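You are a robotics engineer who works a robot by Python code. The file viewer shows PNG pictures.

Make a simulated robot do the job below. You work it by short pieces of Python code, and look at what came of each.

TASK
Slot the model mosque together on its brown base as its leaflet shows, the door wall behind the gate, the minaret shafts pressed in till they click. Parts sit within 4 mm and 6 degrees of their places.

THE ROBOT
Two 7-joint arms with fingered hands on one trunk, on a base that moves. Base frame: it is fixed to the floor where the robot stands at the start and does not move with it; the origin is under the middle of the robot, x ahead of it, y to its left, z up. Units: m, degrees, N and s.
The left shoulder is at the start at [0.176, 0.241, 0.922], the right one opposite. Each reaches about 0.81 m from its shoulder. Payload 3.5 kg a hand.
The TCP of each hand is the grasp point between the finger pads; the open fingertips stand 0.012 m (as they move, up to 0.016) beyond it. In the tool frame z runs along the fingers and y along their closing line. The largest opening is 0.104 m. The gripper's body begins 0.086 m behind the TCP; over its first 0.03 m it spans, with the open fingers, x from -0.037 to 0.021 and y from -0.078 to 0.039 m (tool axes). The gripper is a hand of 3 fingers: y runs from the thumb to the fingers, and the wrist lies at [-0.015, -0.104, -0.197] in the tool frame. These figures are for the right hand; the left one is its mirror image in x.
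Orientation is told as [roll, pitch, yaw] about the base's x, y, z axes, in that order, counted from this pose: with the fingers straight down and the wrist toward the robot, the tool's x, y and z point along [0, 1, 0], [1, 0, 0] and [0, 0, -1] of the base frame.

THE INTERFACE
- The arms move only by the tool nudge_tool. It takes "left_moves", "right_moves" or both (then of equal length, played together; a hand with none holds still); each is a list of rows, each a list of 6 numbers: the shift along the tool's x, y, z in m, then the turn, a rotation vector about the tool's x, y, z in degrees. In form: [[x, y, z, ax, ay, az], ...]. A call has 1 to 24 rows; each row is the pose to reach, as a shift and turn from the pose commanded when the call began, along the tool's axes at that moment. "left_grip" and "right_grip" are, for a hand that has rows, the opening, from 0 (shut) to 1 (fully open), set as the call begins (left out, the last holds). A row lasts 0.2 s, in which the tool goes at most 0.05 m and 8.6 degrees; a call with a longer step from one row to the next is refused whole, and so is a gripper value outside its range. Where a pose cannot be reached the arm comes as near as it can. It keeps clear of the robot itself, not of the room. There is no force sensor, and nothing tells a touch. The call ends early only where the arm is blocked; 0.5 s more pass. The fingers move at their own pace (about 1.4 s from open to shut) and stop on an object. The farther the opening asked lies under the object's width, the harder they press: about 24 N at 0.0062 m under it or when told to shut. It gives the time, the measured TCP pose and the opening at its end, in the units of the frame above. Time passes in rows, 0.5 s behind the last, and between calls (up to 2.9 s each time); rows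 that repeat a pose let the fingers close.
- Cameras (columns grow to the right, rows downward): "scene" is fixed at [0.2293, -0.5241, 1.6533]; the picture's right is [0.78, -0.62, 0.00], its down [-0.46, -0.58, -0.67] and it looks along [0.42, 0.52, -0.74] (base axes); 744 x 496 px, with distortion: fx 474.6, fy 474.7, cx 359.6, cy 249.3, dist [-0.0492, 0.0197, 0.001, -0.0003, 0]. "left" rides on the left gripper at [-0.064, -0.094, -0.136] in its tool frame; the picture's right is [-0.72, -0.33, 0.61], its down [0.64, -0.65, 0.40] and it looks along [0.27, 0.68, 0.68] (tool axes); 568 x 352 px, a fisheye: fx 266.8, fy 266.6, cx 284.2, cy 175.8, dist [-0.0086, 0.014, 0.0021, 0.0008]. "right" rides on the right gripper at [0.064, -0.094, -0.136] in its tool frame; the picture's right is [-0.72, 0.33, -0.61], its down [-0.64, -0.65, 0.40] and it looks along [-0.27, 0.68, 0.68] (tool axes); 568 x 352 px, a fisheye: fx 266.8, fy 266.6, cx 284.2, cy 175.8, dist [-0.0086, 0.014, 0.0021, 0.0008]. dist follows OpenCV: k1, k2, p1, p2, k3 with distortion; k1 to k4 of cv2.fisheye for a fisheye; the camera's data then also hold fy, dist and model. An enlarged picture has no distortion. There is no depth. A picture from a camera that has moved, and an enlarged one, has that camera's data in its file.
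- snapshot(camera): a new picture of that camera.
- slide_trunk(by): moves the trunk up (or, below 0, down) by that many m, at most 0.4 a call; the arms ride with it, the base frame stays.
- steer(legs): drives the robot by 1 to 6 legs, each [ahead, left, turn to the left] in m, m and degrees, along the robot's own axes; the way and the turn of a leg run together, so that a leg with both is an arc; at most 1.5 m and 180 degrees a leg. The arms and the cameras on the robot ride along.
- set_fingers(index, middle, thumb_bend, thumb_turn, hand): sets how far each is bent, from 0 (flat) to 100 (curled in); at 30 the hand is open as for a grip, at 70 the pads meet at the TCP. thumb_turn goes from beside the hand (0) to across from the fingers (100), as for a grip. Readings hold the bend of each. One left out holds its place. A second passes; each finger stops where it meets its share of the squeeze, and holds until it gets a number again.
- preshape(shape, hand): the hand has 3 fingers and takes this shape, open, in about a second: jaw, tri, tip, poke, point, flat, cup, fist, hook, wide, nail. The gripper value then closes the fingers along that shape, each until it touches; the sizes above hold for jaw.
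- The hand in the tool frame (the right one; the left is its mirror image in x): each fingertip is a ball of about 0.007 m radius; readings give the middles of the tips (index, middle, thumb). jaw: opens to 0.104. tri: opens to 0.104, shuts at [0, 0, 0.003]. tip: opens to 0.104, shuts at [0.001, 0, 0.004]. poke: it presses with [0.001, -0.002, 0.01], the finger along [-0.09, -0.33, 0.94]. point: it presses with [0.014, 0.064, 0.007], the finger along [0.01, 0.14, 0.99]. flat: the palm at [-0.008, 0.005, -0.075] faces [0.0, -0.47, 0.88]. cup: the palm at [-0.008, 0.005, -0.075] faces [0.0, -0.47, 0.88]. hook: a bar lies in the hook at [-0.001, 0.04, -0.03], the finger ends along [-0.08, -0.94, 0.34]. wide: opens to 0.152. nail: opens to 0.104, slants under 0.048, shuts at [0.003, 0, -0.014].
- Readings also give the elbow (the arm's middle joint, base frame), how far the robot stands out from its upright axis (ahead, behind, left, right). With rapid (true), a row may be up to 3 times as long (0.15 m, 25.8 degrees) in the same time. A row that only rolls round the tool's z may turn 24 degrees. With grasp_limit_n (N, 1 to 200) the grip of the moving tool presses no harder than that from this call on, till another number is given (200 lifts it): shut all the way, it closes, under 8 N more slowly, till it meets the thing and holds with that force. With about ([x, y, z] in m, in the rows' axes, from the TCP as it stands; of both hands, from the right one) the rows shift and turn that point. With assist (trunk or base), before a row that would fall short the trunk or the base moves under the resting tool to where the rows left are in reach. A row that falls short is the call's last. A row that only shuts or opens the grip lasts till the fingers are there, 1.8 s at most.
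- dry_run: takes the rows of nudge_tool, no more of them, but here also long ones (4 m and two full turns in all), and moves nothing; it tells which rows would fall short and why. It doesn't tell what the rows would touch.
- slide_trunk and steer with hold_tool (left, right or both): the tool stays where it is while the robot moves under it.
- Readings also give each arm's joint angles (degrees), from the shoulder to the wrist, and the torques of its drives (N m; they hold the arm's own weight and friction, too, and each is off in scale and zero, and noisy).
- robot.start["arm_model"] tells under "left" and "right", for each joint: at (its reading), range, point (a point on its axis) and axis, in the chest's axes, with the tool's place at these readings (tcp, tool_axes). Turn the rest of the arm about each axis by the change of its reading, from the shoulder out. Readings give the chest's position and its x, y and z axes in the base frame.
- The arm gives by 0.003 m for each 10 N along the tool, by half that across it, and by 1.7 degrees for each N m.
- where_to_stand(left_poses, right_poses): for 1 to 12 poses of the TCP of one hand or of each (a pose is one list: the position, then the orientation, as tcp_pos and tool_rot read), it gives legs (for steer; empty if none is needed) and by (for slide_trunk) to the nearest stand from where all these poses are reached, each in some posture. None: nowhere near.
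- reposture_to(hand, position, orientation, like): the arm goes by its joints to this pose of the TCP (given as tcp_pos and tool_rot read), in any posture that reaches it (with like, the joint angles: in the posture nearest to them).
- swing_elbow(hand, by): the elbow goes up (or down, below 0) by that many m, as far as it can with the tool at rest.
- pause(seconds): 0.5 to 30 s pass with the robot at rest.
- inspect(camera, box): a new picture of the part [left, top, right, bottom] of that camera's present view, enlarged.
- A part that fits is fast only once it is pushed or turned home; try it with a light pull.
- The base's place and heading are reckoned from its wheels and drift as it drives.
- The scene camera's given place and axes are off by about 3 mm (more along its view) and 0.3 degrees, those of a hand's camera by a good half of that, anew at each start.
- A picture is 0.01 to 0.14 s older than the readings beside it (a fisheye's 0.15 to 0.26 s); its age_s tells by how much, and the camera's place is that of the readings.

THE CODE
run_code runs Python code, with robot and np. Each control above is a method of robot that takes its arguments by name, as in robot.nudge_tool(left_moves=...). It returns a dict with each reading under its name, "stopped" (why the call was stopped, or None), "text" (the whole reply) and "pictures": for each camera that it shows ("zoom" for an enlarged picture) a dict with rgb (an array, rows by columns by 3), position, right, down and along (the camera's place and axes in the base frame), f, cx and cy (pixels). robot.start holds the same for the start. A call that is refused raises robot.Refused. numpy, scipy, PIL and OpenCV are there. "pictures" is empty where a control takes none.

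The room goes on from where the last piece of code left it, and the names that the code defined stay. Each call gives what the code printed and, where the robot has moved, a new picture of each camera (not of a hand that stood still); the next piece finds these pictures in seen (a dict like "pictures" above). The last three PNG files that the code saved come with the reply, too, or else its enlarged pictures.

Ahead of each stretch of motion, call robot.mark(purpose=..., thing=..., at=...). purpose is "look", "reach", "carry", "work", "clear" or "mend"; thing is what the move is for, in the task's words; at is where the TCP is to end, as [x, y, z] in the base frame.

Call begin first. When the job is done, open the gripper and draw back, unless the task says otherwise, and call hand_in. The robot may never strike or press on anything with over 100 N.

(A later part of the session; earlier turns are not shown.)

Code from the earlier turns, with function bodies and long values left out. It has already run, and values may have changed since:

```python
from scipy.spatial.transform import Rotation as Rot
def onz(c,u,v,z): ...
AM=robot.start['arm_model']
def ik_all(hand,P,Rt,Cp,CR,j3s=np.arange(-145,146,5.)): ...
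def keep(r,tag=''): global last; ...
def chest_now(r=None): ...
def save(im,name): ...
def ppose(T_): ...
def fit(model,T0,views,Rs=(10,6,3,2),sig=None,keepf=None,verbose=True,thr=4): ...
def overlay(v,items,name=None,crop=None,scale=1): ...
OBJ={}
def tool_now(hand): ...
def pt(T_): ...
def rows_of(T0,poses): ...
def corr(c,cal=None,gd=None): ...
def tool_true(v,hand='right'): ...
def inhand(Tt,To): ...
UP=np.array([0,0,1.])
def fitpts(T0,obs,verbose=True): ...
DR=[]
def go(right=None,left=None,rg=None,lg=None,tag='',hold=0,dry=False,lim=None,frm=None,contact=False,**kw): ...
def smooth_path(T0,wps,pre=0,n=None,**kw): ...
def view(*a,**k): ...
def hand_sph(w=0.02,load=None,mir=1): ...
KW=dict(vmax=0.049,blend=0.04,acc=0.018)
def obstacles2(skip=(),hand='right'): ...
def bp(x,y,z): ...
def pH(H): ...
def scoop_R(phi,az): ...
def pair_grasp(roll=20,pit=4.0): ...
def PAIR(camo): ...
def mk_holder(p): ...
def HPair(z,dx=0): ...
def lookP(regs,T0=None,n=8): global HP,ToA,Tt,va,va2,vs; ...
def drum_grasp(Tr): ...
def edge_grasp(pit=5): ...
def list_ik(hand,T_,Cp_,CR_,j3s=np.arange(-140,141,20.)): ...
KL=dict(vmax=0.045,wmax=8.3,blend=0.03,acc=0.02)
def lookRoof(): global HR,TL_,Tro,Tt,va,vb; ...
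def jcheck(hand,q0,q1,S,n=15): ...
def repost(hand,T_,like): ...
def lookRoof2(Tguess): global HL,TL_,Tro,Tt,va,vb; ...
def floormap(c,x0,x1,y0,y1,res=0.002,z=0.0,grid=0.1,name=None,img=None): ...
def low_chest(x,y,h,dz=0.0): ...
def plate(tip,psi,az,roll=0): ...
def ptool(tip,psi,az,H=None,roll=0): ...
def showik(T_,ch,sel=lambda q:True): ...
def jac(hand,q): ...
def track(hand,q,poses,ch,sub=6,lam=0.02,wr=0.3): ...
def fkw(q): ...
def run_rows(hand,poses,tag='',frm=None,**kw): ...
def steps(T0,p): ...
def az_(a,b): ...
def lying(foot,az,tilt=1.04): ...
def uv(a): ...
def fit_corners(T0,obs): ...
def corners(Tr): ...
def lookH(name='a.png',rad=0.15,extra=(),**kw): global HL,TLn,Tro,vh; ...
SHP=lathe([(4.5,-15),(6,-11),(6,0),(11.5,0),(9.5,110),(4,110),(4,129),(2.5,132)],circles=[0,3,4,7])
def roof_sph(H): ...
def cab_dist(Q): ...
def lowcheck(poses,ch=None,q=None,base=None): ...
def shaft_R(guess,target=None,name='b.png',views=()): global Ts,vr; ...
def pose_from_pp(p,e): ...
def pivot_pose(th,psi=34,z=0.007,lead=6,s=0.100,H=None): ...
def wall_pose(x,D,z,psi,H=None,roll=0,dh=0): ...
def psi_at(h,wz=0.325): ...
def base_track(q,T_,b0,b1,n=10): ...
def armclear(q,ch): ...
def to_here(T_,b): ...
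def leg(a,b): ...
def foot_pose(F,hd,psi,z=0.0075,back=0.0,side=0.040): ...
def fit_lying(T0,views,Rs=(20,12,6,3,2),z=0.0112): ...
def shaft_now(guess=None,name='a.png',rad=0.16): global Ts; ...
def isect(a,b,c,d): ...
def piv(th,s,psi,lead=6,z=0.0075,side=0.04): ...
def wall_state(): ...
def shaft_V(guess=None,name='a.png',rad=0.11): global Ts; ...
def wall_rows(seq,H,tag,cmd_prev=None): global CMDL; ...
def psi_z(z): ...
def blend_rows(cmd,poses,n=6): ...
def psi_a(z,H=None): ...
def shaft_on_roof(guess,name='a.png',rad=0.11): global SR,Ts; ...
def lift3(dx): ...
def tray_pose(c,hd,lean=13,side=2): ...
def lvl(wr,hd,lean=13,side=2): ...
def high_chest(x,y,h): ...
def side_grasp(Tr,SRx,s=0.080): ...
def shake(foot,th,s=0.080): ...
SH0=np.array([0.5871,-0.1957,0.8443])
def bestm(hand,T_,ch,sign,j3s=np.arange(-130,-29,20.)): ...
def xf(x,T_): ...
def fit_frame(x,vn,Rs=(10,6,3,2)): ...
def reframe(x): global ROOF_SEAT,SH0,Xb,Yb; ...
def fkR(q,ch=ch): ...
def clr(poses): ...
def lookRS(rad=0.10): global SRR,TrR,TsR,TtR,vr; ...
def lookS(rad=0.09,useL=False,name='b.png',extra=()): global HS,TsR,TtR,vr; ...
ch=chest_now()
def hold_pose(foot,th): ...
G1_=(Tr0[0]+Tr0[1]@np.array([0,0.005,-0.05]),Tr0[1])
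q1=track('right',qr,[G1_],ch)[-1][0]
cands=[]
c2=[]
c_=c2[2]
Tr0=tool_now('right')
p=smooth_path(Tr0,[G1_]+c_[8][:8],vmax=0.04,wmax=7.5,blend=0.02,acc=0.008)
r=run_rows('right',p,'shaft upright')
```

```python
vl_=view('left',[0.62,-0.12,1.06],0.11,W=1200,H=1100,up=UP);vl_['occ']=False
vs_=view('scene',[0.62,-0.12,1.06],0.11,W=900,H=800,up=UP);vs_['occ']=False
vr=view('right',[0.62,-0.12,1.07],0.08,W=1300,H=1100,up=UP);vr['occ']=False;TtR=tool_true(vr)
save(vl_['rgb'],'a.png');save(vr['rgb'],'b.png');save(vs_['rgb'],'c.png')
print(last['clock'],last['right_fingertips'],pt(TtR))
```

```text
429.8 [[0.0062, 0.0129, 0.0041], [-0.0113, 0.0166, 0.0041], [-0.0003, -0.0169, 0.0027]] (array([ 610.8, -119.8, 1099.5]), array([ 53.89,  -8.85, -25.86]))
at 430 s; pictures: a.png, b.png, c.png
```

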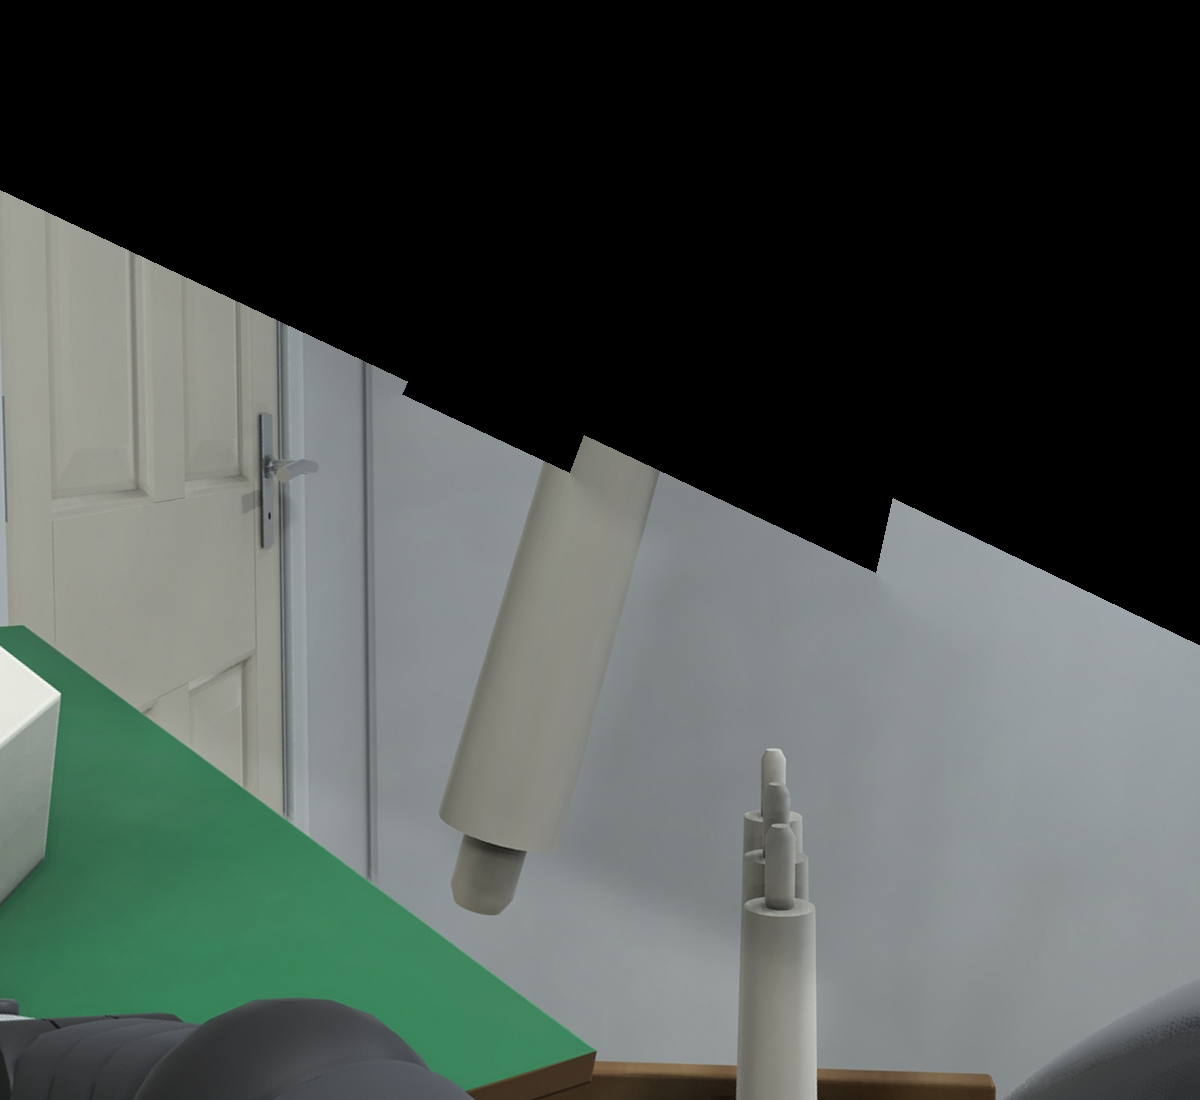

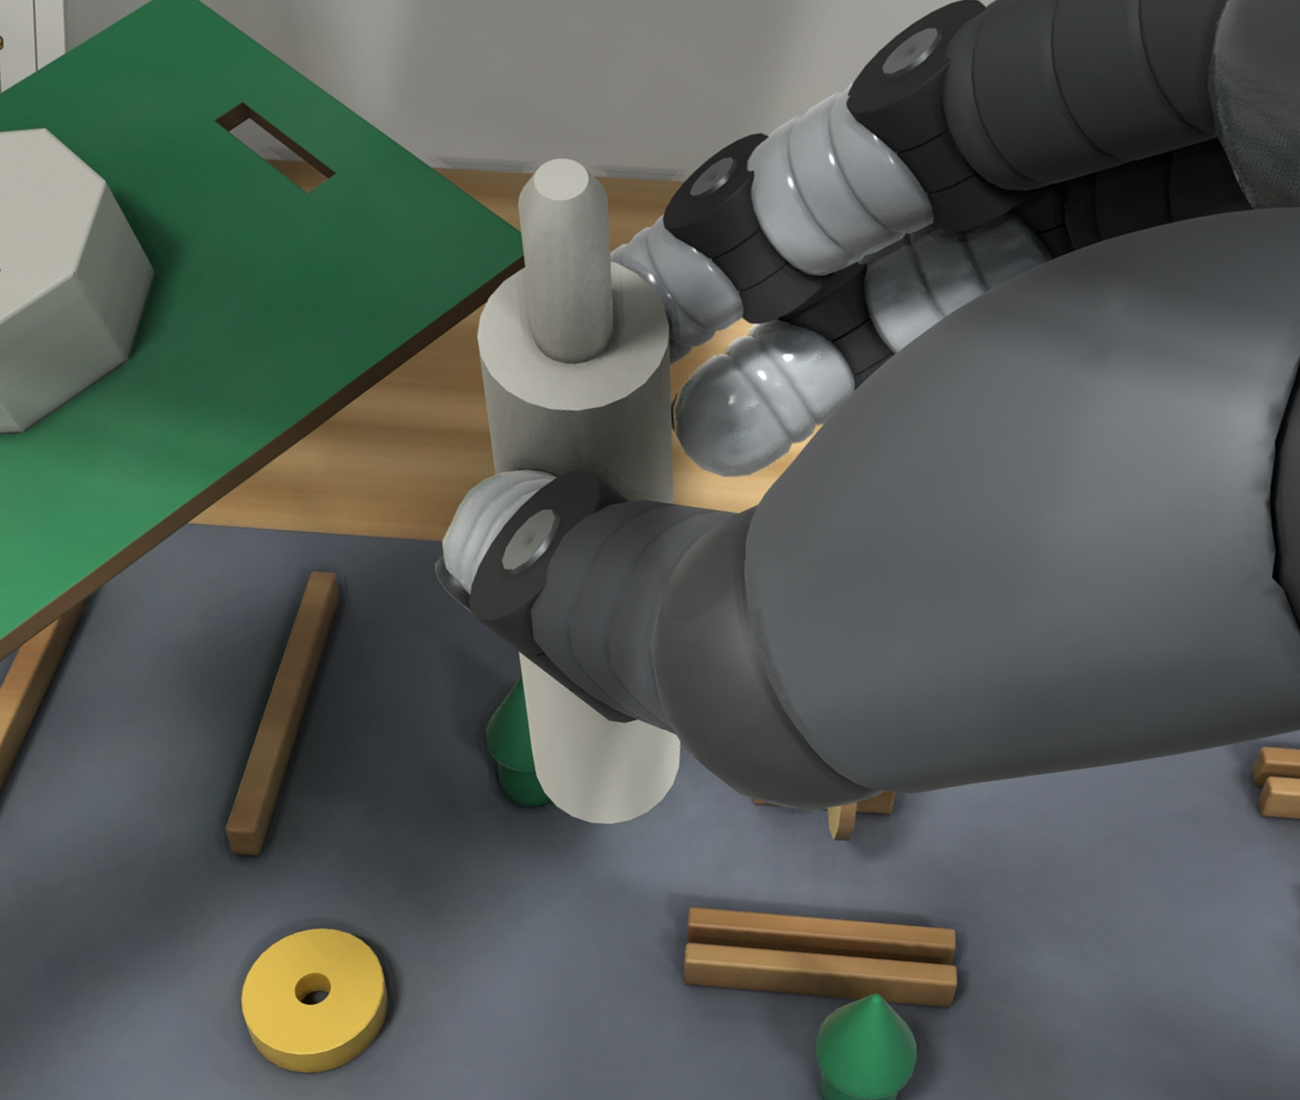

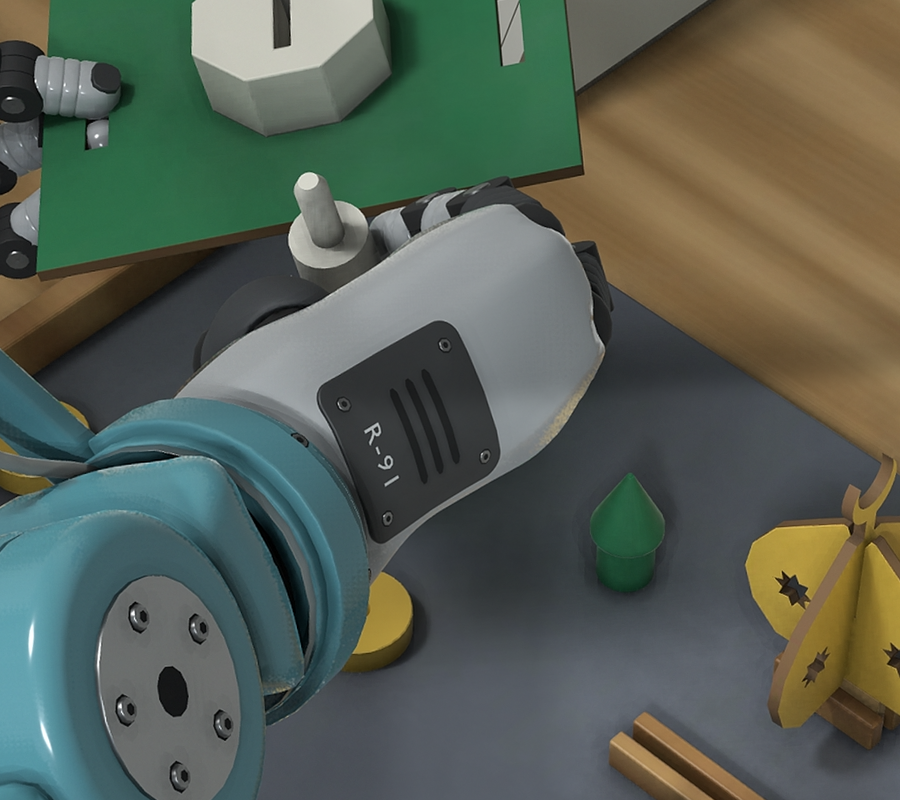

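```python
print(KW,KL)
T0=(np.array([0.61,-0.12,1.015]),np.eye(3))
Tf=fitpts(T0,[(vr,(0,0,132),561,179),(vr,(0,0,110),574,335),(vr,(0,0,0),607,760),(vl_,(0,0,0),497,830),(vl_,(0,0,-15),482,905),(vs_,(0,0,132),309,182),(vs_,(0,0,110),328,236)])
print(Tf[1][:,2])
save(overlay(vr,[(SHP,Tf,(255,0,255))]),'a.png');save(overlay(vl_,[(SHP,Tf,(255,0,255))]),'b.png');save(overlay(vs_,[(SHP,Tf,(255,0,255))]),'c.png')
```

```text
{'vmax': 0.049, 'blend': 0.04, 'acc': 0.018} {'vmax': 0.045, 'wmax': 8.3, 'blend': 0.03, 'acc': 0.02}
pts [ 637.73 -112.86 1009.24] [  0.84 -16.72  -0.12] [ -1.4   2.6  -1.3  -5.4   2.3 -18.4  13.1   4.9   4.9   6.7   0.7   4.9   3.1   3.8]
[-0.2876 -0.014   0.9576]
at 430 s; pictures: a.png, b.png, c.png
```

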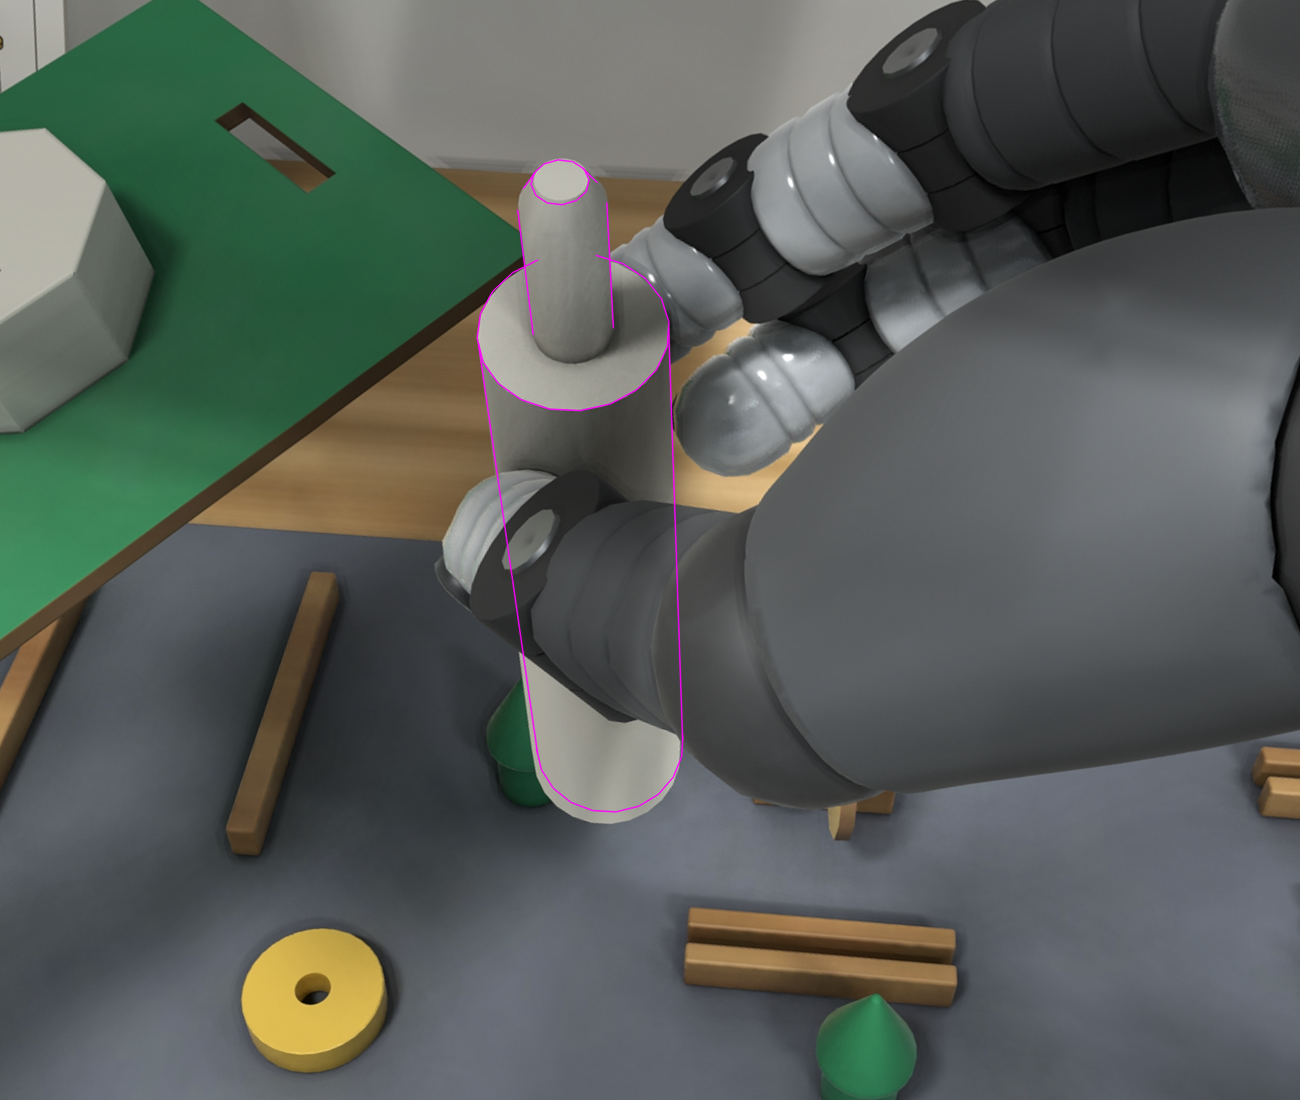

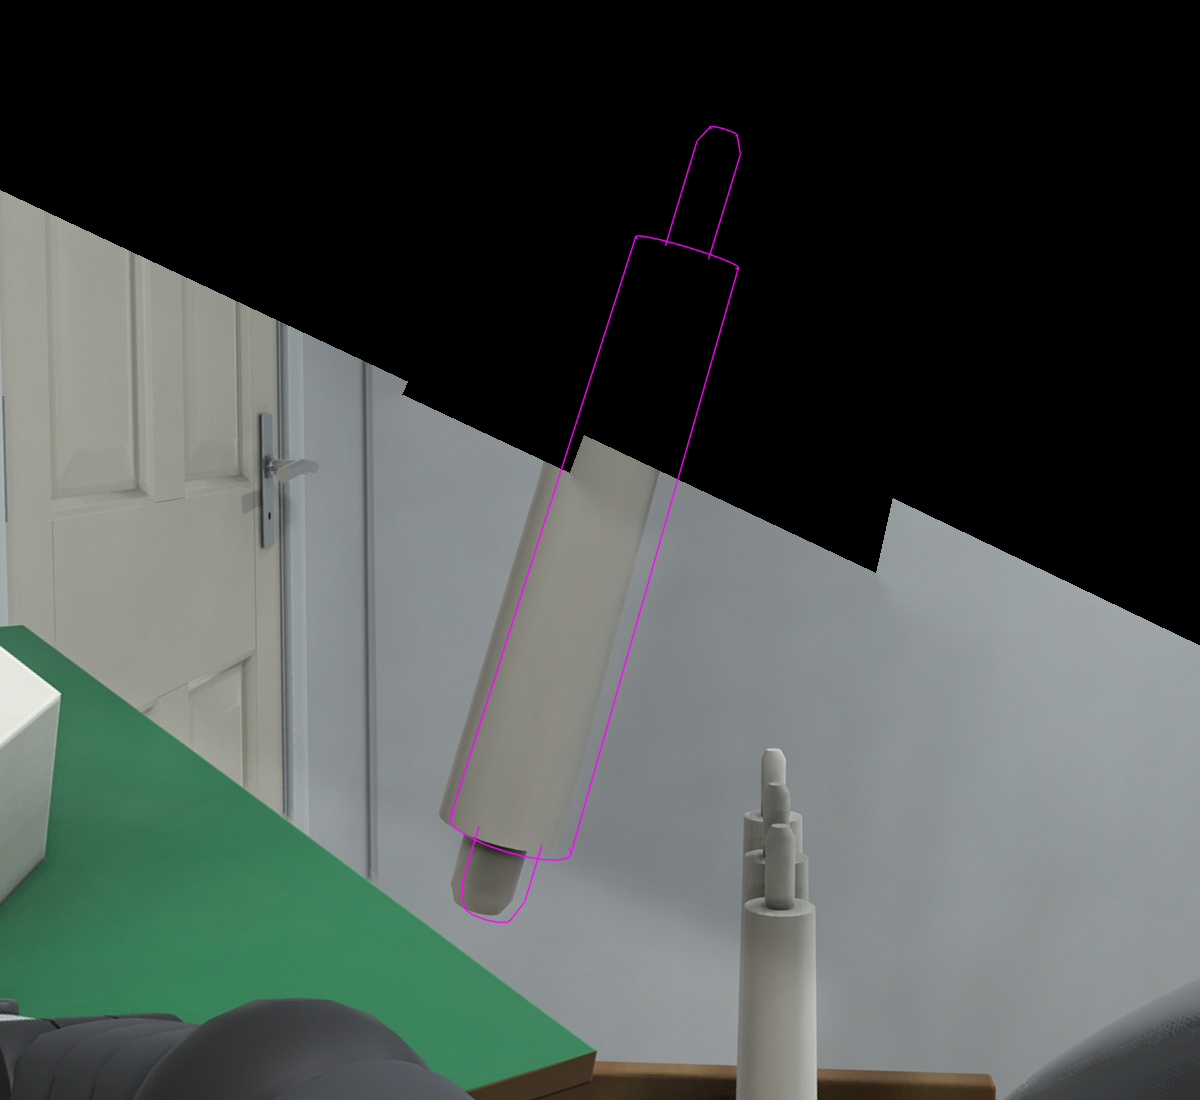

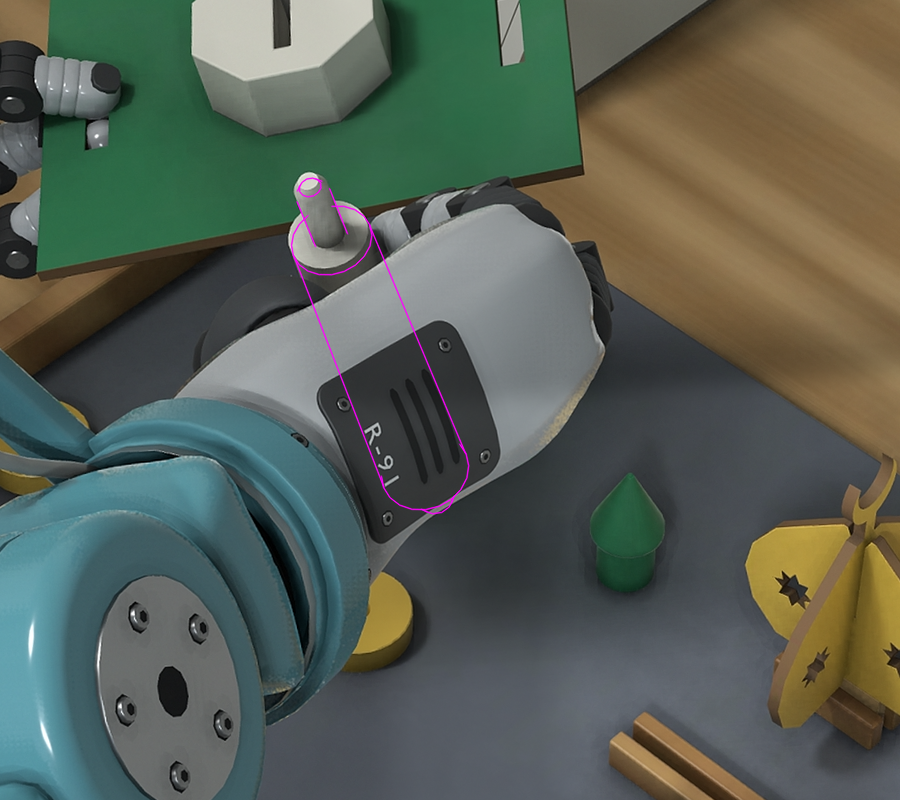

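```python
import inspect as _i
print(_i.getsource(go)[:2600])
TsR=fit(SHP,Tf,[vr],Rs=(14,8,5,3,2),sig=(3,3,3,3,3,0.01))
HS=inhand(TtR,TsR)
print('foot',HS[0]*1000,'axis',HS[1][:,2])
tips=np.array(last['right_fingertips']);print(tips)
for t in tips:
    d=t-HS[0];s=d@HS[1][:,2];r=d-s*HS[1][:,2];print('s',round(s*1000,1),'r',np.round(r*1000,1),round(np.linalg.norm(r)*1000,1),'surface r',round(11.5-2*s/0.11,1))
print(TsR[0],TsR[1][:,2])
save(overlay(vr,[(SHP,TsR,(255,0,255))]),'a.png')
for k in OBJ: print(k,*ppose(OBJ[k]))
print(SH0)
```

```text
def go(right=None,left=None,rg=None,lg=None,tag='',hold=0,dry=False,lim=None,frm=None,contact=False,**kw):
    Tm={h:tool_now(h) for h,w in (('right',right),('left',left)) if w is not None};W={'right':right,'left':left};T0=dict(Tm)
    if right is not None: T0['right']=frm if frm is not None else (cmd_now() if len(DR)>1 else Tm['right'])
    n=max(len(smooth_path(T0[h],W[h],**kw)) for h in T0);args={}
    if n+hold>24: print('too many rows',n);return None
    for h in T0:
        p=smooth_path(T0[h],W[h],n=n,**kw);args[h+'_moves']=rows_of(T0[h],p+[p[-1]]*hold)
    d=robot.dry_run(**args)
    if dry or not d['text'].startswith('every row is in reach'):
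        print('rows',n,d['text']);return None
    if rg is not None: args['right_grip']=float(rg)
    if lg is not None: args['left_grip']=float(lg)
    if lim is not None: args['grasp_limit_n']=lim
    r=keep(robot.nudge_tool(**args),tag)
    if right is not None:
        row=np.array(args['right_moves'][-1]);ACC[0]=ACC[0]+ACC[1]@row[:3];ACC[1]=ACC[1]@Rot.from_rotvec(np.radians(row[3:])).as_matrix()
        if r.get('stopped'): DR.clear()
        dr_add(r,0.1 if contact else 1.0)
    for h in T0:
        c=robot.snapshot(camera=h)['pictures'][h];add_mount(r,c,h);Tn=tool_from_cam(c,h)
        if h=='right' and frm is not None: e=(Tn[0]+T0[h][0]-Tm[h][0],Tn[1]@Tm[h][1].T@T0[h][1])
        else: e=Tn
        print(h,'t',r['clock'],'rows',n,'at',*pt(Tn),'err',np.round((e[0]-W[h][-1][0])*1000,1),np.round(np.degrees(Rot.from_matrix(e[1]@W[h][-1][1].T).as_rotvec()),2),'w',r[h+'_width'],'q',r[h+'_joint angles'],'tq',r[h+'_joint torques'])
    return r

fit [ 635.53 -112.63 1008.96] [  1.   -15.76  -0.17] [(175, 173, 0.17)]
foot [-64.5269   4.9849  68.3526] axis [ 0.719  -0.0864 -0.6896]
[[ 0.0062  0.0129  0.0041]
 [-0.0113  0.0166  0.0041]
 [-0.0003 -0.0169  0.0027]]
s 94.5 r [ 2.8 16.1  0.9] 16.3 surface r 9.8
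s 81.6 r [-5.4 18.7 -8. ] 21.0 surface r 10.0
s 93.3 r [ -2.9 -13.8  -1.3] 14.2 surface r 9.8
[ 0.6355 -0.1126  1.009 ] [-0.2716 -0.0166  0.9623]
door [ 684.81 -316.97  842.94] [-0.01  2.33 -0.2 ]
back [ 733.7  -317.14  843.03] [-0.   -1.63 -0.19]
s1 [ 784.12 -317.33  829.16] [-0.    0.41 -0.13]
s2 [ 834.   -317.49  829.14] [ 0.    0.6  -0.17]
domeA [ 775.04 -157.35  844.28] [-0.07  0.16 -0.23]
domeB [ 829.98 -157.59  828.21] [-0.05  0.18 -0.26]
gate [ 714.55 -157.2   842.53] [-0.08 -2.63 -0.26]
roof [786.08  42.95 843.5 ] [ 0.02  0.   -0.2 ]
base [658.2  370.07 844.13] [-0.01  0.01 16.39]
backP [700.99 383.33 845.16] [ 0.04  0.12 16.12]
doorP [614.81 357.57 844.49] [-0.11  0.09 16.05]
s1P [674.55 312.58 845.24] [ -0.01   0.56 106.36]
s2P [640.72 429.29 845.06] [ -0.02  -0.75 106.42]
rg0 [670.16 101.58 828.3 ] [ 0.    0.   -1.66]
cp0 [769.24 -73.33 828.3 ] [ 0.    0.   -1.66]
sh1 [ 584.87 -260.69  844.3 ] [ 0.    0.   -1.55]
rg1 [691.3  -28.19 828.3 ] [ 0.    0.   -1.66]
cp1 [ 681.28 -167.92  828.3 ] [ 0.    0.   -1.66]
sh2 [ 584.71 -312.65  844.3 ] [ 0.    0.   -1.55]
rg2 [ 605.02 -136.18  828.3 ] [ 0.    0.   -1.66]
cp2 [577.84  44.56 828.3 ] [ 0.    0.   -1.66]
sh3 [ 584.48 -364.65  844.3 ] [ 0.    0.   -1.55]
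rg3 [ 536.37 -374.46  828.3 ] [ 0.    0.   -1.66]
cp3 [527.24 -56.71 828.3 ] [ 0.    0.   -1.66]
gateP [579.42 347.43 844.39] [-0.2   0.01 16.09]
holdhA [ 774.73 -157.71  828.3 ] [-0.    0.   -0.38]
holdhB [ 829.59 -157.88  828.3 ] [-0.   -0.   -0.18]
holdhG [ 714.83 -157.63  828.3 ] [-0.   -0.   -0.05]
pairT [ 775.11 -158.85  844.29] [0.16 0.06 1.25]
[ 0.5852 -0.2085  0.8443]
at 430 s; pictures: a.png
```

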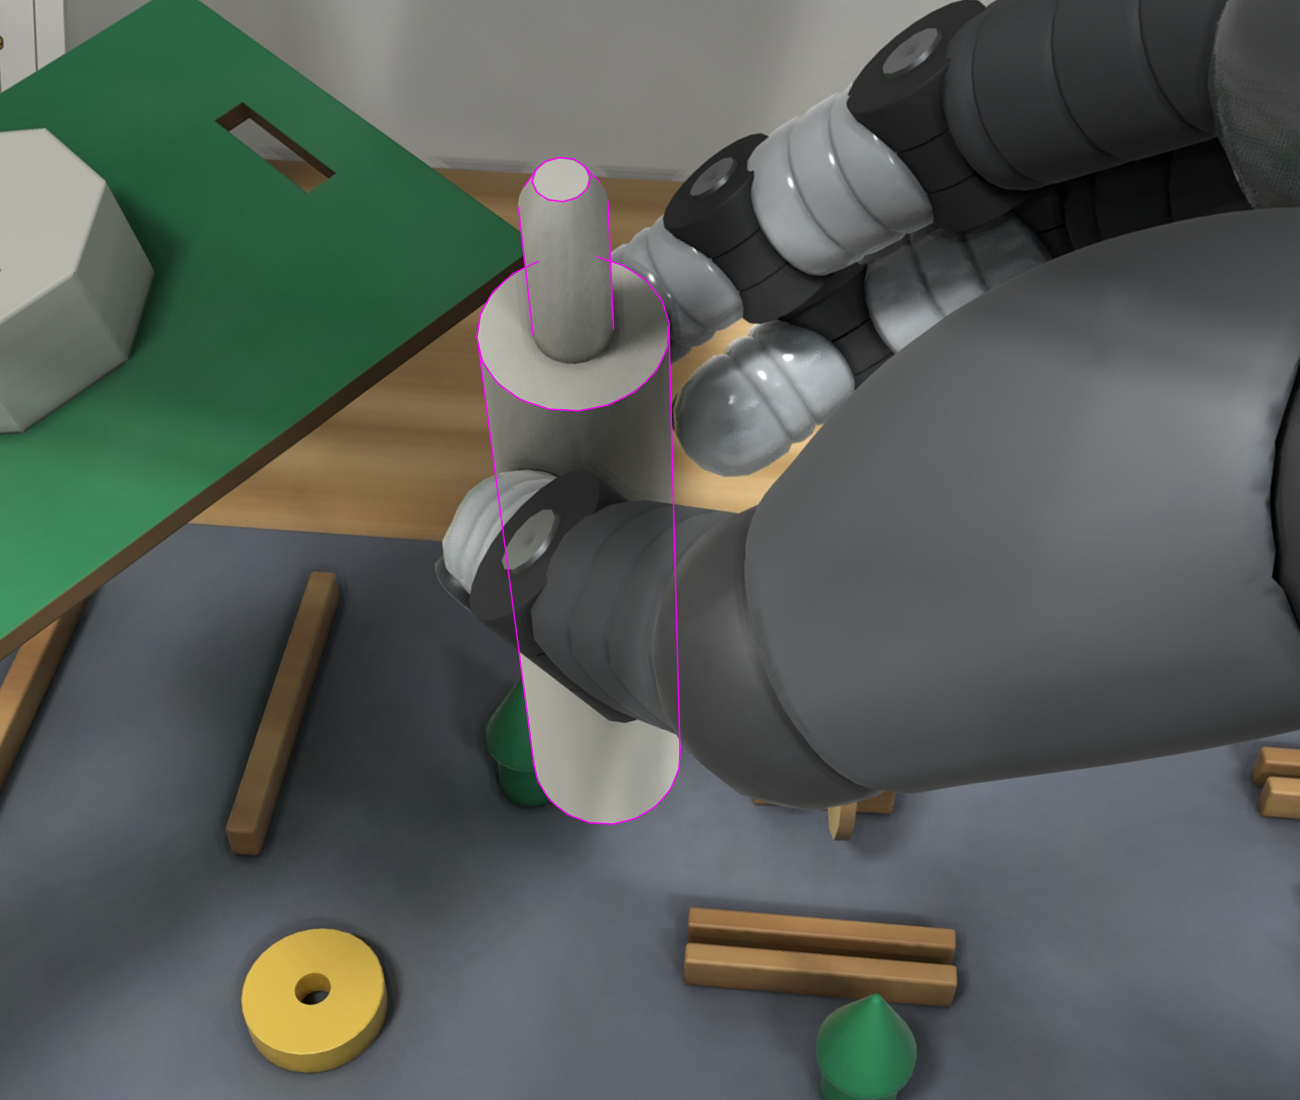

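```python
Tn=tool_now('right')
def upright(Tn,H,foot,th):
    R0_=Tn[1];a=R0_@H[1][:,2];ax=np.cross(a,UP);ang=np.arctan2(np.linalg.norm(ax),a@UP);R1=Rot.from_rotvec(ax/np.linalg.norm(ax)*ang).as_matrix()@R0_
    az=np.degrees(np.arctan2(R1[1,2],R1[0,2]));R2=Rot.from_rotvec([0,0,np.radians(th-az)]).as_matrix()@R1
    return np.array(foot)-R2@H[0],R2
ch=chest_now();q0=last['right_joint angles']
O=obstacles2((),'right');print(O.keys())
Sh=hand_sph(0.03,None,1)
for th in [75,60,45,30,15,0,-15,-30,-45,-60]:
    Tg=upright(Tn,HS,SH0,th);Q=Tg[0]+Sh[:,:3]@Tg[1].T
    res={k:round((t.query(Q)[0]-Sh[:,3]).min()*1000) for k,t in O.items()}
    Th=upright(Tn,HS,SH0+[0,0,0.16],th)
    p=smooth_path(Tn,[Th,Tg],vmax=0.03,wmax=4,blend=0.03,acc=0.01)
    o=track('right',q0,p,ch)
    Qs=np.array([x[0] for x in o])
    print(th,{k:v for k,v in res.items() if v<30},'rows',len(p),'q',np.round(o[-1][0]),'err',round(max(x[1] for x in o)*1000,1),'maxstep',np.round(np.abs(np.diff(Qs,axis=0)).max(0)),'minj6',round(Qs[:,5].min()))
print(AM['right']['range'])
```

```text
dict_keys(['house', 'gate', 'dome', 'rg0', 'cp0', 'sh1', 'rg1', 'cp1', 'sh2', 'rg2', 'cp2', 'sh3', 'rg3', 'cp3', 'lefthand', 'base', 'rim'])
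75 {'sh1': 9, 'sh2': 2} rows 12 q [  64.   79.  -78.   98.  -61.   24. -164.] err 0.4 maxstep [ 3.  1.  2.  5. 15.  7. 15.] minj6 24
60 {'sh1': -4, 'sh2': 10} rows 13 q [  65.   83.  -82.  110. -119.   17.  -97.] err 0.2 maxstep [3. 1. 3. 2. 7. 5. 5.] minj6 17
45 {'sh1': -9, 'sh2': 15} rows 15 q [  61.   83.  -81.  119. -159.   32.  -49.] err 0.2 maxstep [3. 2. 3. 2. 8. 4. 5.] minj6 25
30 {'sh1': -9, 'sh2': 24} rows 19 q [  58.   79.  -78.  126. -164.   53.  -32.] err 22.2 maxstep [4. 1. 3. 2. 6. 4. 5.] minj6 25
15 {'sh1': -4} rows 22 q [  61.   72.  -81.  129. -164.   75.  -21.] err 34.0 maxstep [4. 2. 3. 2. 6. 5. 6.] minj6 25
0 {'sh1': 4} rows 26 q [  66.   63.  -85.  128. -164.   95.  -10.] err 18.3 maxstep [4. 2. 4. 2. 5. 5. 7.] minj6 25
-15 {'sh1': 10} rows 30 q [  84.   52. -105.  123. -153.  106.   10.] err 33.6 maxstep [7. 2. 9. 2. 6. 6. 8.] minj6 25
-30 {'sh1': 15} rows 33 q [ 101.   39. -123.  114. -130.  106.   32.] err 40.5 maxstep [ 9.  2. 10.  3.  7.  6.  8.] minj6 25
-45 {'sh1': 20} rows 37 q [ 104.   29. -128.  103. -112.  104.   42.] err 46.3 maxstep [10.  3. 11.  3.  8.  6.  9.] minj6 25
-60 {'sh1': 27} rows 41 q [ 106.   22. -131.   90.  -97.  103.   47.] err 51.9 maxstep [11.  3. 12.  3.  9.  6. 10.] minj6 25
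[[-66.0, 170.0], [-23.0, 147.0], [-147.0, 147.0], [2.0, 144.0], [-164.0, 164.0], [-115.0, 115.0], [-172.0, 172.0]]
at 430 s; pictures: none, as the robot has not moved
```

```python
for th in [60,30,0,-15,-30,-45]:
    Tg=upright(Tn,HS,SH0,th)
    s=ik_all('right',Tg[0],Tg[1],ch[0],ch[1],j3s=np.array([-130.,-110,-90,-70,-50,-30]))
    print('th',th)
    for x in s: print('   ',np.round(x[0]),np.round(x[1],1),np.round(x[2],3))
print(last['right_elbow'],last['left_elbow'],last['left_tcp_pos'],ch)
```

```text
th 60
    [ 108.   81. -130.  110.   49.  -11.  100.] 17.0 [ 0.182 -0.337  1.207]
    [ 108.   81. -130.  110. -131.   11.  -80.] 17.0 [ 0.182 -0.337  1.207]
    [  90.   82. -110.  110.   57.  -13.   90.] 34.3 [ 0.175 -0.337  1.194]
    [  90.   82. -110.  110. -123.   13.  -90.] 34.3 [ 0.175 -0.337  1.194]
    [ 72.  83. -90. 110.  60. -16.  85.] 34.3 [ 0.169 -0.336  1.184]
    [  72.   83.  -90.  110. -120.   16.  -95.] 34.3 [ 0.169 -0.336  1.184]
    [ 53.  82. -70. 110.  63. -18.  81.] 34.3 [ 0.165 -0.335  1.173]
    [  53.   82.  -70.  110. -117.   18.  -99.] 34.3 [ 0.165 -0.335  1.173]
    [ 36.  81. -50. 110.  65. -21.  76.] 34.3 [ 0.159 -0.333  1.159]
    [  36.   81.  -50.  110. -115.   21. -104.] 34.3 [ 0.159 -0.333  1.159]
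    [ 19.  77. -30. 110.  66. -26.  71.] 34.3 [ 0.152 -0.327  1.137]
    [  19.   77.  -30.  110. -114.   26. -109.] 34.3 [ 0.152 -0.327  1.137]
th 30
    [ 105.   76. -130.  126.    8.  -51.  161.] 10.9 [ 0.204 -0.336  1.207]
    [  87.   79. -110.  126.   10.  -52.  155.] 16.9 [ 0.192 -0.336  1.188]
    [ 69.  79. -90. 126.  11. -53. 150.] 18.0 [ 0.184 -0.335  1.172]
    [ 51.  79. -70. 126.  13. -53. 146.] 18.0 [ 0.176 -0.333  1.157]
    [ 33.  76. -50. 126.  14. -54. 140.] 18.0 [ 0.167 -0.328  1.137]
    [ 16.  71. -30. 126.  16. -56. 131.] 18.0 [ 0.155 -0.318  1.105]
th 0
    [ 104.   56. -130.  128.   23.  -88. -170.] 1.9 [ 0.304 -0.307  1.216]
    [ 104.   56. -130.  128. -157.   88.   10.] 6.6 [ 0.304 -0.307  1.216]
    [  87.   61. -110.  128. -162.   92.    0.] 2.2 [ 0.28  -0.315  1.174]
    [ 70.  63. -90. 128.  14. -94. 172.] 0.4 [ 0.261 -0.314  1.138]
    [ 53.  61. -70. 128.  10. -96. 163.] 9.0 [ 0.244 -0.307  1.102]
    [ 36.  56. -50. 128.   4. -97. 152.] 16.2 [ 0.226 -0.29   1.059]
    [ 21.  45. -30. 128.  -4. -97. 137.] 16.2 [ 0.206 -0.25   1.002]
th -15
    [ 105.   45. -130.  123.   38.  -98. -156.] 16.2 [ 0.354 -0.276  1.225]
    [ 105.   45. -130.  123. -142.   98.   24.] 17.0 [ 0.354 -0.276  1.225]
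    [  89.   51. -110.  123.   29. -105. -167.] 4.9 [ 0.327 -0.291  1.172]
    [  89.   51. -110.  123. -151.  105.   13.] 10.0 [ 0.327 -0.291  1.172]
    [  72.   53.  -90.  123. -159.  110.    2.] 4.8 [ 0.305 -0.292  1.125]
    [  55.   51.  -70.  123.   11. -113.  171.] 1.2 [ 0.284 -0.282  1.079]
    [  39.   45.  -50.  123.   -1. -114.  156.] 1.0 [ 0.263 -0.257  1.028]
    [  24.   32.  -30.  123.  -17. -111.  136.] 3.9 [ 0.242 -0.199  0.968]
    [ 24.  32. -30. 123. 163. 111. -44.] 1.3 [ 0.242 -0.199  0.968]
th -30
    [ 106.   35. -130.  114.   54. -101. -144.] 13.6 [ 0.391 -0.242  1.234]
    [ 106.   35. -130.  114. -126.  101.   36.] 13.7 [ 0.391 -0.242  1.234]
    [  90.   42. -110.  114.   42. -113. -155.] 2.5 [ 0.366 -0.264  1.175]
    [  90.   42. -110.  114. -138.  113.   25.] 2.5 [ 0.366 -0.264  1.175]
th -45
    [ 106.   28. -130.  103.   69. -103. -137.] 12.4 [ 0.417 -0.211  1.238]
    [ 106.   28. -130.  103. -111.  103.   43.] 12.4 [ 0.417 -0.211  1.238]
[0.1762, -0.335, 1.1965] [0.5274, 0.4547, 1.0483] [0.6654, 0.0482, 1.0185] (array([0.202 , 0.2047, 1.2146]), array([[ 0.9711,  0.2077,  0.1179],
       [-0.2062,  0.9782, -0.0251],
       [-0.1206,  0.    ,  0.9927]]))
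at 430 s; pictures: none, as the robot has not moved
```

```python
for th in [0,-15,-25]:
    Tg=upright(Tn,HS,SH0,th);Th=upright(Tn,HS,SH0+[0,0,0.12],th)
    p=smooth_path(Tn,[Th,Tg],vmax=0.04,wmax=6,blend=0.03,acc=0.015)
    d=robot.dry_run(right_moves=rows_of(Tn,p));print(th,len(p),d['text'],[k for k in d if k!='text'])
for dz in [0,-0.05,-0.1,-0.15]:
  c2=(ch[0]+[0,0,dz],ch[1])
  for th in [-5,-20]:
    Tg=upright(Tn,HS,SH0,th);Th=upright(Tn,HS,SH0+[0,0,0.12],th)
    for nm,T_ in (('low',Tg),('high',Th)):
        s=[x for x in ik_all('right',T_[0],T_[1],c2[0],c2[1],j3s=np.array([-130.,-110,-90,-70])) if x[0][5]>0]
        print(dz,th,nm,[np.round(x[0]).astype(int).tolist() for x in s])
```

```text
0 18 every row is in reach
right fingertips at the last pose, as now bent (base frame): [[0.586, -0.223, 0.94], [0.574, -0.224, 0.927], [0.584, -0.192, 0.939]] ['stopped', 'every row is in reach', 'right fingertips at the last pose, as now bent (base frame)', 'pictures']
-15 20 every row is in reach
right fingertips at the last pose, as now bent (base frame): [[0.582, -0.223, 0.94], [0.57, -0.22, 0.927], [0.587, -0.192, 0.939]] ['stopped', 'every row is in reach', 'right fingertips at the last pose, as now bent (base frame)', 'pictures']
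-25 22 every row is in reach
right fingertips at the last pose, as now bent (base frame): [[0.579, -0.222, 0.94], [0.568, -0.218, 0.927], [0.59, -0.193, 0.939]] ['stopped', 'every row is in reach', 'right fingertips at the last pose, as now bent (base frame)', 'pictures']
0 -5 low [[104, 52, -130, 127, -153, 92, 15], [88, 58, -110, 127, -159, 97, 4], [70, 60, -90, 127, -164, 100, -5]]
0 -5 high [[128, 56, -130, 134, -134, 94, 5], [111, 61, -110, 134, -139, 102, -3], [93, 63, -90, 134, -144, 107, -10], [75, 61, -70, 134, -150, 112, -18]]
0 -20 low [[105, 42, -130, 120, -137, 99, 28], [89, 48, -110, 120, -146, 108, 17], [72, 50, -90, 120, -156, 114, 6]]
0 -20 high [[127, 44, -130, 127, -121, 101, 20], [111, 51, -110, 127, -129, 112, 12]]
-0.05 -5 low [[113, 55, -130, 131, -146, 93, 11], [97, 60, -110, 131, -151, 99, 1], [79, 61, -90, 131, -156, 103, -7], [62, 60, -70, 131, -162, 107, -16]]
-0.05 -5 high [[138, 56, -130, 134, -126, 94, 0], [121, 61, -110, 134, -131, 103, -7], [103, 63, -90, 134, -135, 109, -13]]
-0.05 -20 low [[114, 43, -130, 124, -131, 101, 26], [98, 50, -110, 124, -140, 110, 15]]
-0.05 -20 high [[137, 44, -130, 127, -114, 101, 15], [120, 51, -110, 127, -122, 113, 8]]
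-0.1 -5 low [[124, 56, -130, 133, -138, 94, 7], [106, 61, -110, 133, -143, 101, -2], [89, 62, -90, 133, -148, 106, -9], [71, 61, -70, 133, -153, 111, -18]]
-0.1 -5 high [[147, 55, -130, 132, -117, 94, -5], [130, 60, -110, 132, -122, 103, -11], [113, 62, -90, 132, -127, 111, -16]]
-0.1 -20 low [[123, 44, -130, 127, -124, 101, 22], [107, 51, -110, 127, -132, 112, 13]]
-0.1 -20 high [[145, 43, -130, 125, -107, 101, 9], [129, 50, -110, 125, -115, 114, 4]]
-0.15 -5 low [[134, 56, -130, 134, -129, 94, 2], [117, 61, -110, 134, -134, 102, -5], [99, 63, -90, 134, -139, 108, -12], [81, 61, -70, 134, -145, 114, -20]]
-0.15 -5 high [[156, 53, -130, 127, -110, 93, -11], [139, 58, -110, 127, -115, 104, -16], [122, 60, -90, 127, -120, 112, -20]]
-0.15 -20 low [[133, 44, -130, 127, -117, 101, 17], [116, 51, -110, 127, -125, 113, 10]]
-0.15 -20 high [[153, 42, -130, 121, -101, 100, 3], [137, 49, -110, 121, -109, 114, -1]]
at 430 s; pictures: scene
```

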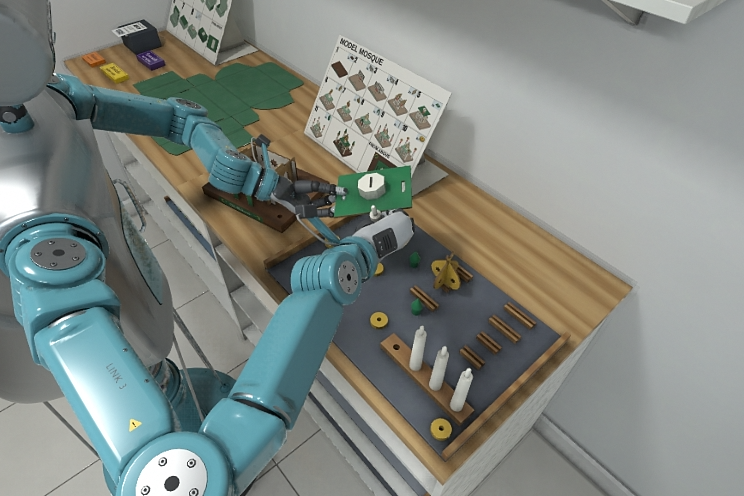

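```python
Tn=tool_now('right')
Th=upright(Tn,HS,SH0+[0,0.01,0.125],25)
p=smooth_path(Tn,[Th],vmax=0.016,wmax=3.0,blend=0.03,acc=0.004)
print(len(p))
o=track('right',last['right_joint angles'],p,chest_now());print([np.round(x[0]).astype(int).tolist() for x in o[::3]],o[-1])
robot.mark(purpose='mend',thing='recovered minaret shaft',at=[float(x) for x in upright(Tn,HS,SH0,-15)[0]])
if len(p)<=24:
    DR.clear();r=run_rows('right',p,'shaft upright')
    print(last['right_fingertips'])
    lookS()
```

```text
19
[[74, 82, -71, 126, -126, 25, -86], [73, 83, -70, 129, -135, 31, -73], [72, 84, -69, 132, -141, 39, -63], [72, 84, -69, 134, -144, 49, -55], [72, 83, -68, 136, -145, 58, -49], [73, 82, -68, 136, -144, 68, -44], [73, 81, -68, 136, -144, 72, -42]] (array([  73.1529,   80.5598,  -68.0998,  136.1419, -143.8251,   72.3297,  -41.8465]), np.float64(8.099731817357478e-06))
right t 434.0 stopped None at [ 581.4 -203.1 1064.1] [ 46.39   5.27 -69.83] err [-0.5  0.   0.9] q [71.6, 80.7, -66.2, 136.6, -143.6, 72.7, -41.7] elbow [0.1829, -0.3334, 1.1929]
[[0.0062, 0.0129, 0.0041], [-0.0113, 0.0166, 0.0041], [-0.0003, -0.0169, 0.0027]]
scores [149, 149, 149, 149, 149, 149] [ 587.84 -198.12  970.09] [  1.5   -1.17 -44.3 ]
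in hand: foot [-62.6   6.2  70.3] at grip [-3.3 -2.2 10. ] axis [ 0.698 -0.099 -0.709] tips [[0.0062, 0.0129, 0.0041], [-0.0113, 0.0166, 0.0041], [-0.0003, -0.0169, 0.0027]]
at 434 s; pictures: scene, right, b.png
```

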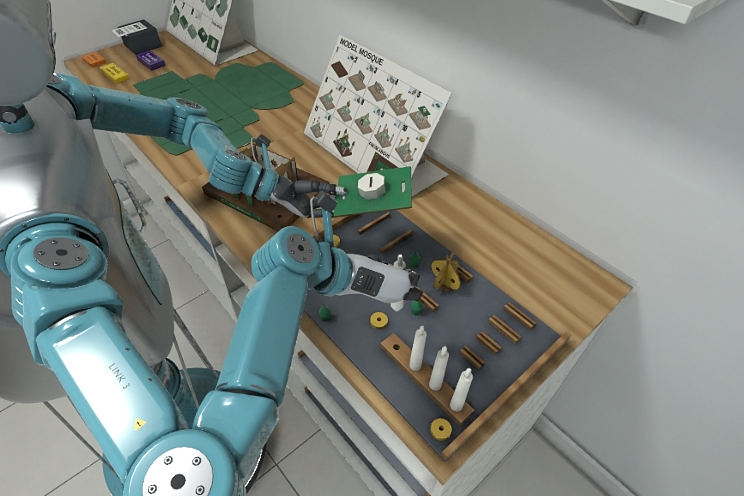

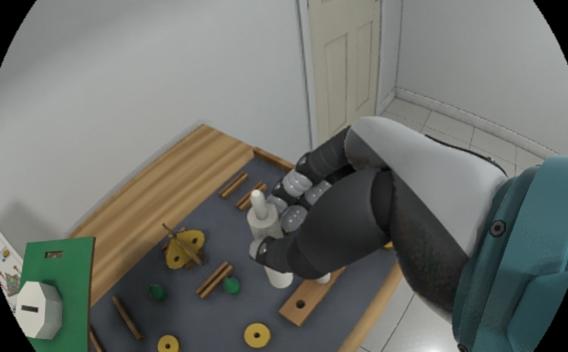

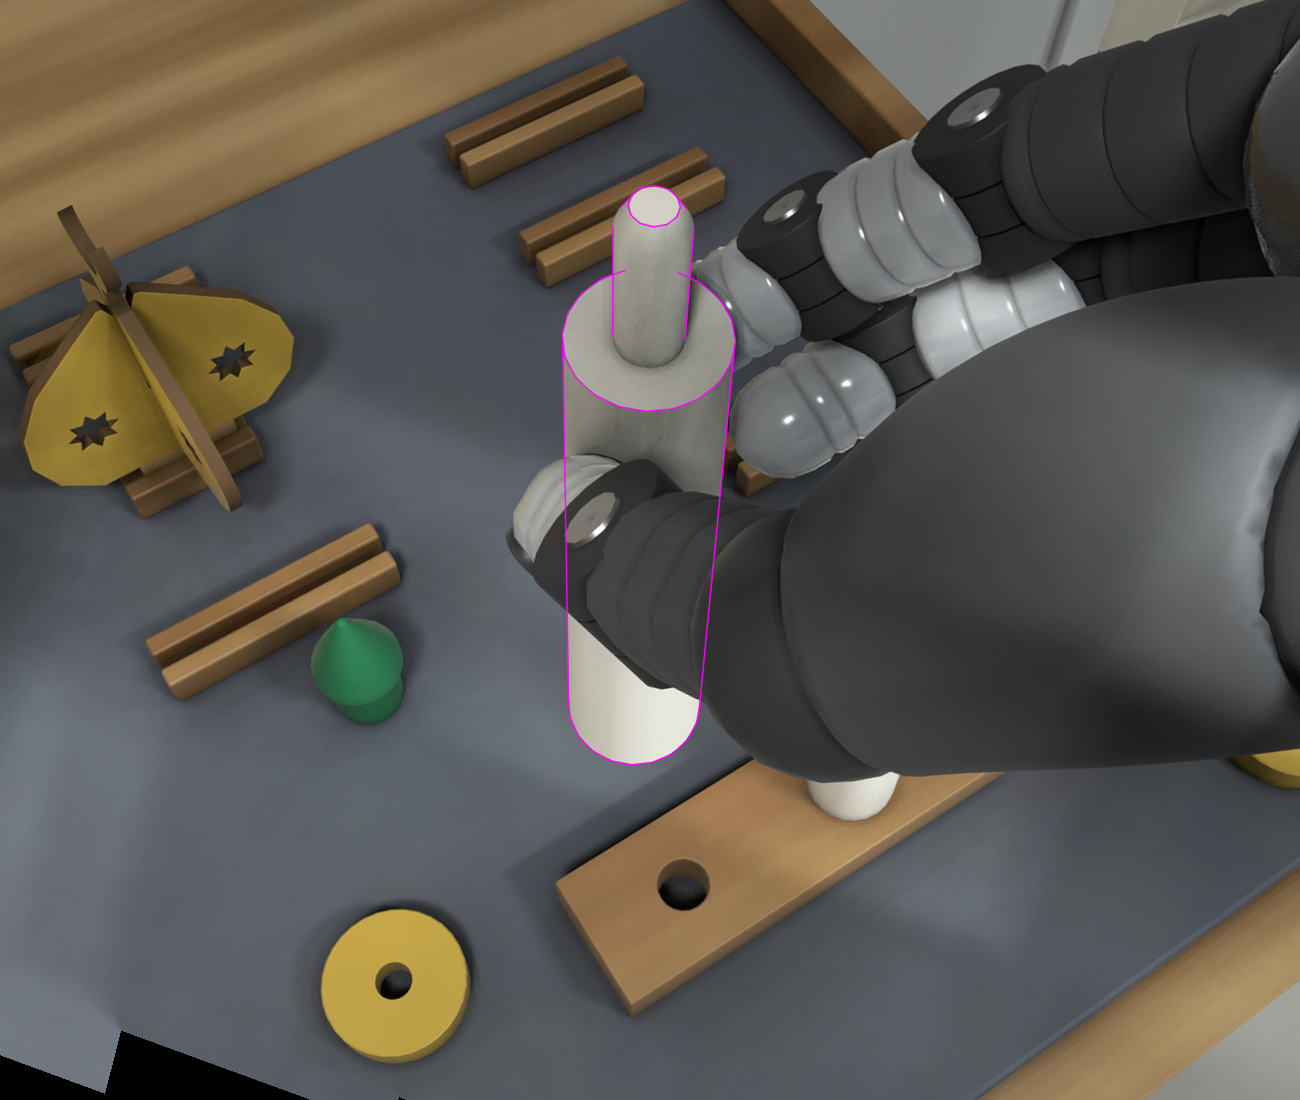

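```python
c=corr(vr);print('hole',onz(c,683.5,883.5,0.8443),SH0)
Tn=tool_now('right');print(tool_true(vr)[0]-Tn[0])
Th=upright(Tn,HS,SH0+[0,0,0.040],-15)
p=smooth_path(Tn,[Th],vmax=0.016,wmax=3.0,blend=0.03,acc=0.004)
o=track('right',last['right_joint angles'],p,chest_now());print(len(p),[np.round(x[0]).astype(int).tolist() for x in o[::3]],o[-1])
res={}
for P,R in p:
    Q=P+Sh[:,:3]@R.T
    for k,t in O.items(): res[k]=min(res.get(k,999),round((t.query(Q)[0]-Sh[:,3]).min()*1000))
print(res)
print(robot.dry_run(right_moves=rows_of(Tn,p))['text'])
```

```text
hole [ 0.5843 -0.2097  0.8443] [ 0.5852 -0.2085  0.8443]
[0. 0. 0.]
17 [[71, 80, -66, 136, -144, 74, -41], [70, 76, -68, 137, -149, 83, -33], [69, 70, -70, 136, -153, 94, -26], [67, 63, -71, 133, -156, 103, -19], [66, 57, -72, 130, -158, 111, -13], [66, 54, -73, 126, -158, 115, -8]] (array([  66.4445,   53.2462,  -74.5758,  125.4806, -157.3622,  115.    ,   -7.0114]), np.float64(0.008245516701194638))
{'house': 379, 'gate': 401, 'dome': 423, 'rg0': 303, 'cp0': 231, 'sh1': 17, 'rg1': 216, 'cp1': 133, 'sh2': 66, 'rg2': 139, 'cp2': 230, 'sh3': 115, 'rg3': 176, 'cp3': 163, 'lefthand': 144, 'base': 367, 'rim': 191}
every row is in reach
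right fingertips at the last pose, as now bent (base frame): [[0.582, -0.223, 0.979], [0.57, -0.221, 0.967], [0.588, -0.193, 0.978]]
at 434 s; pictures: scene
```

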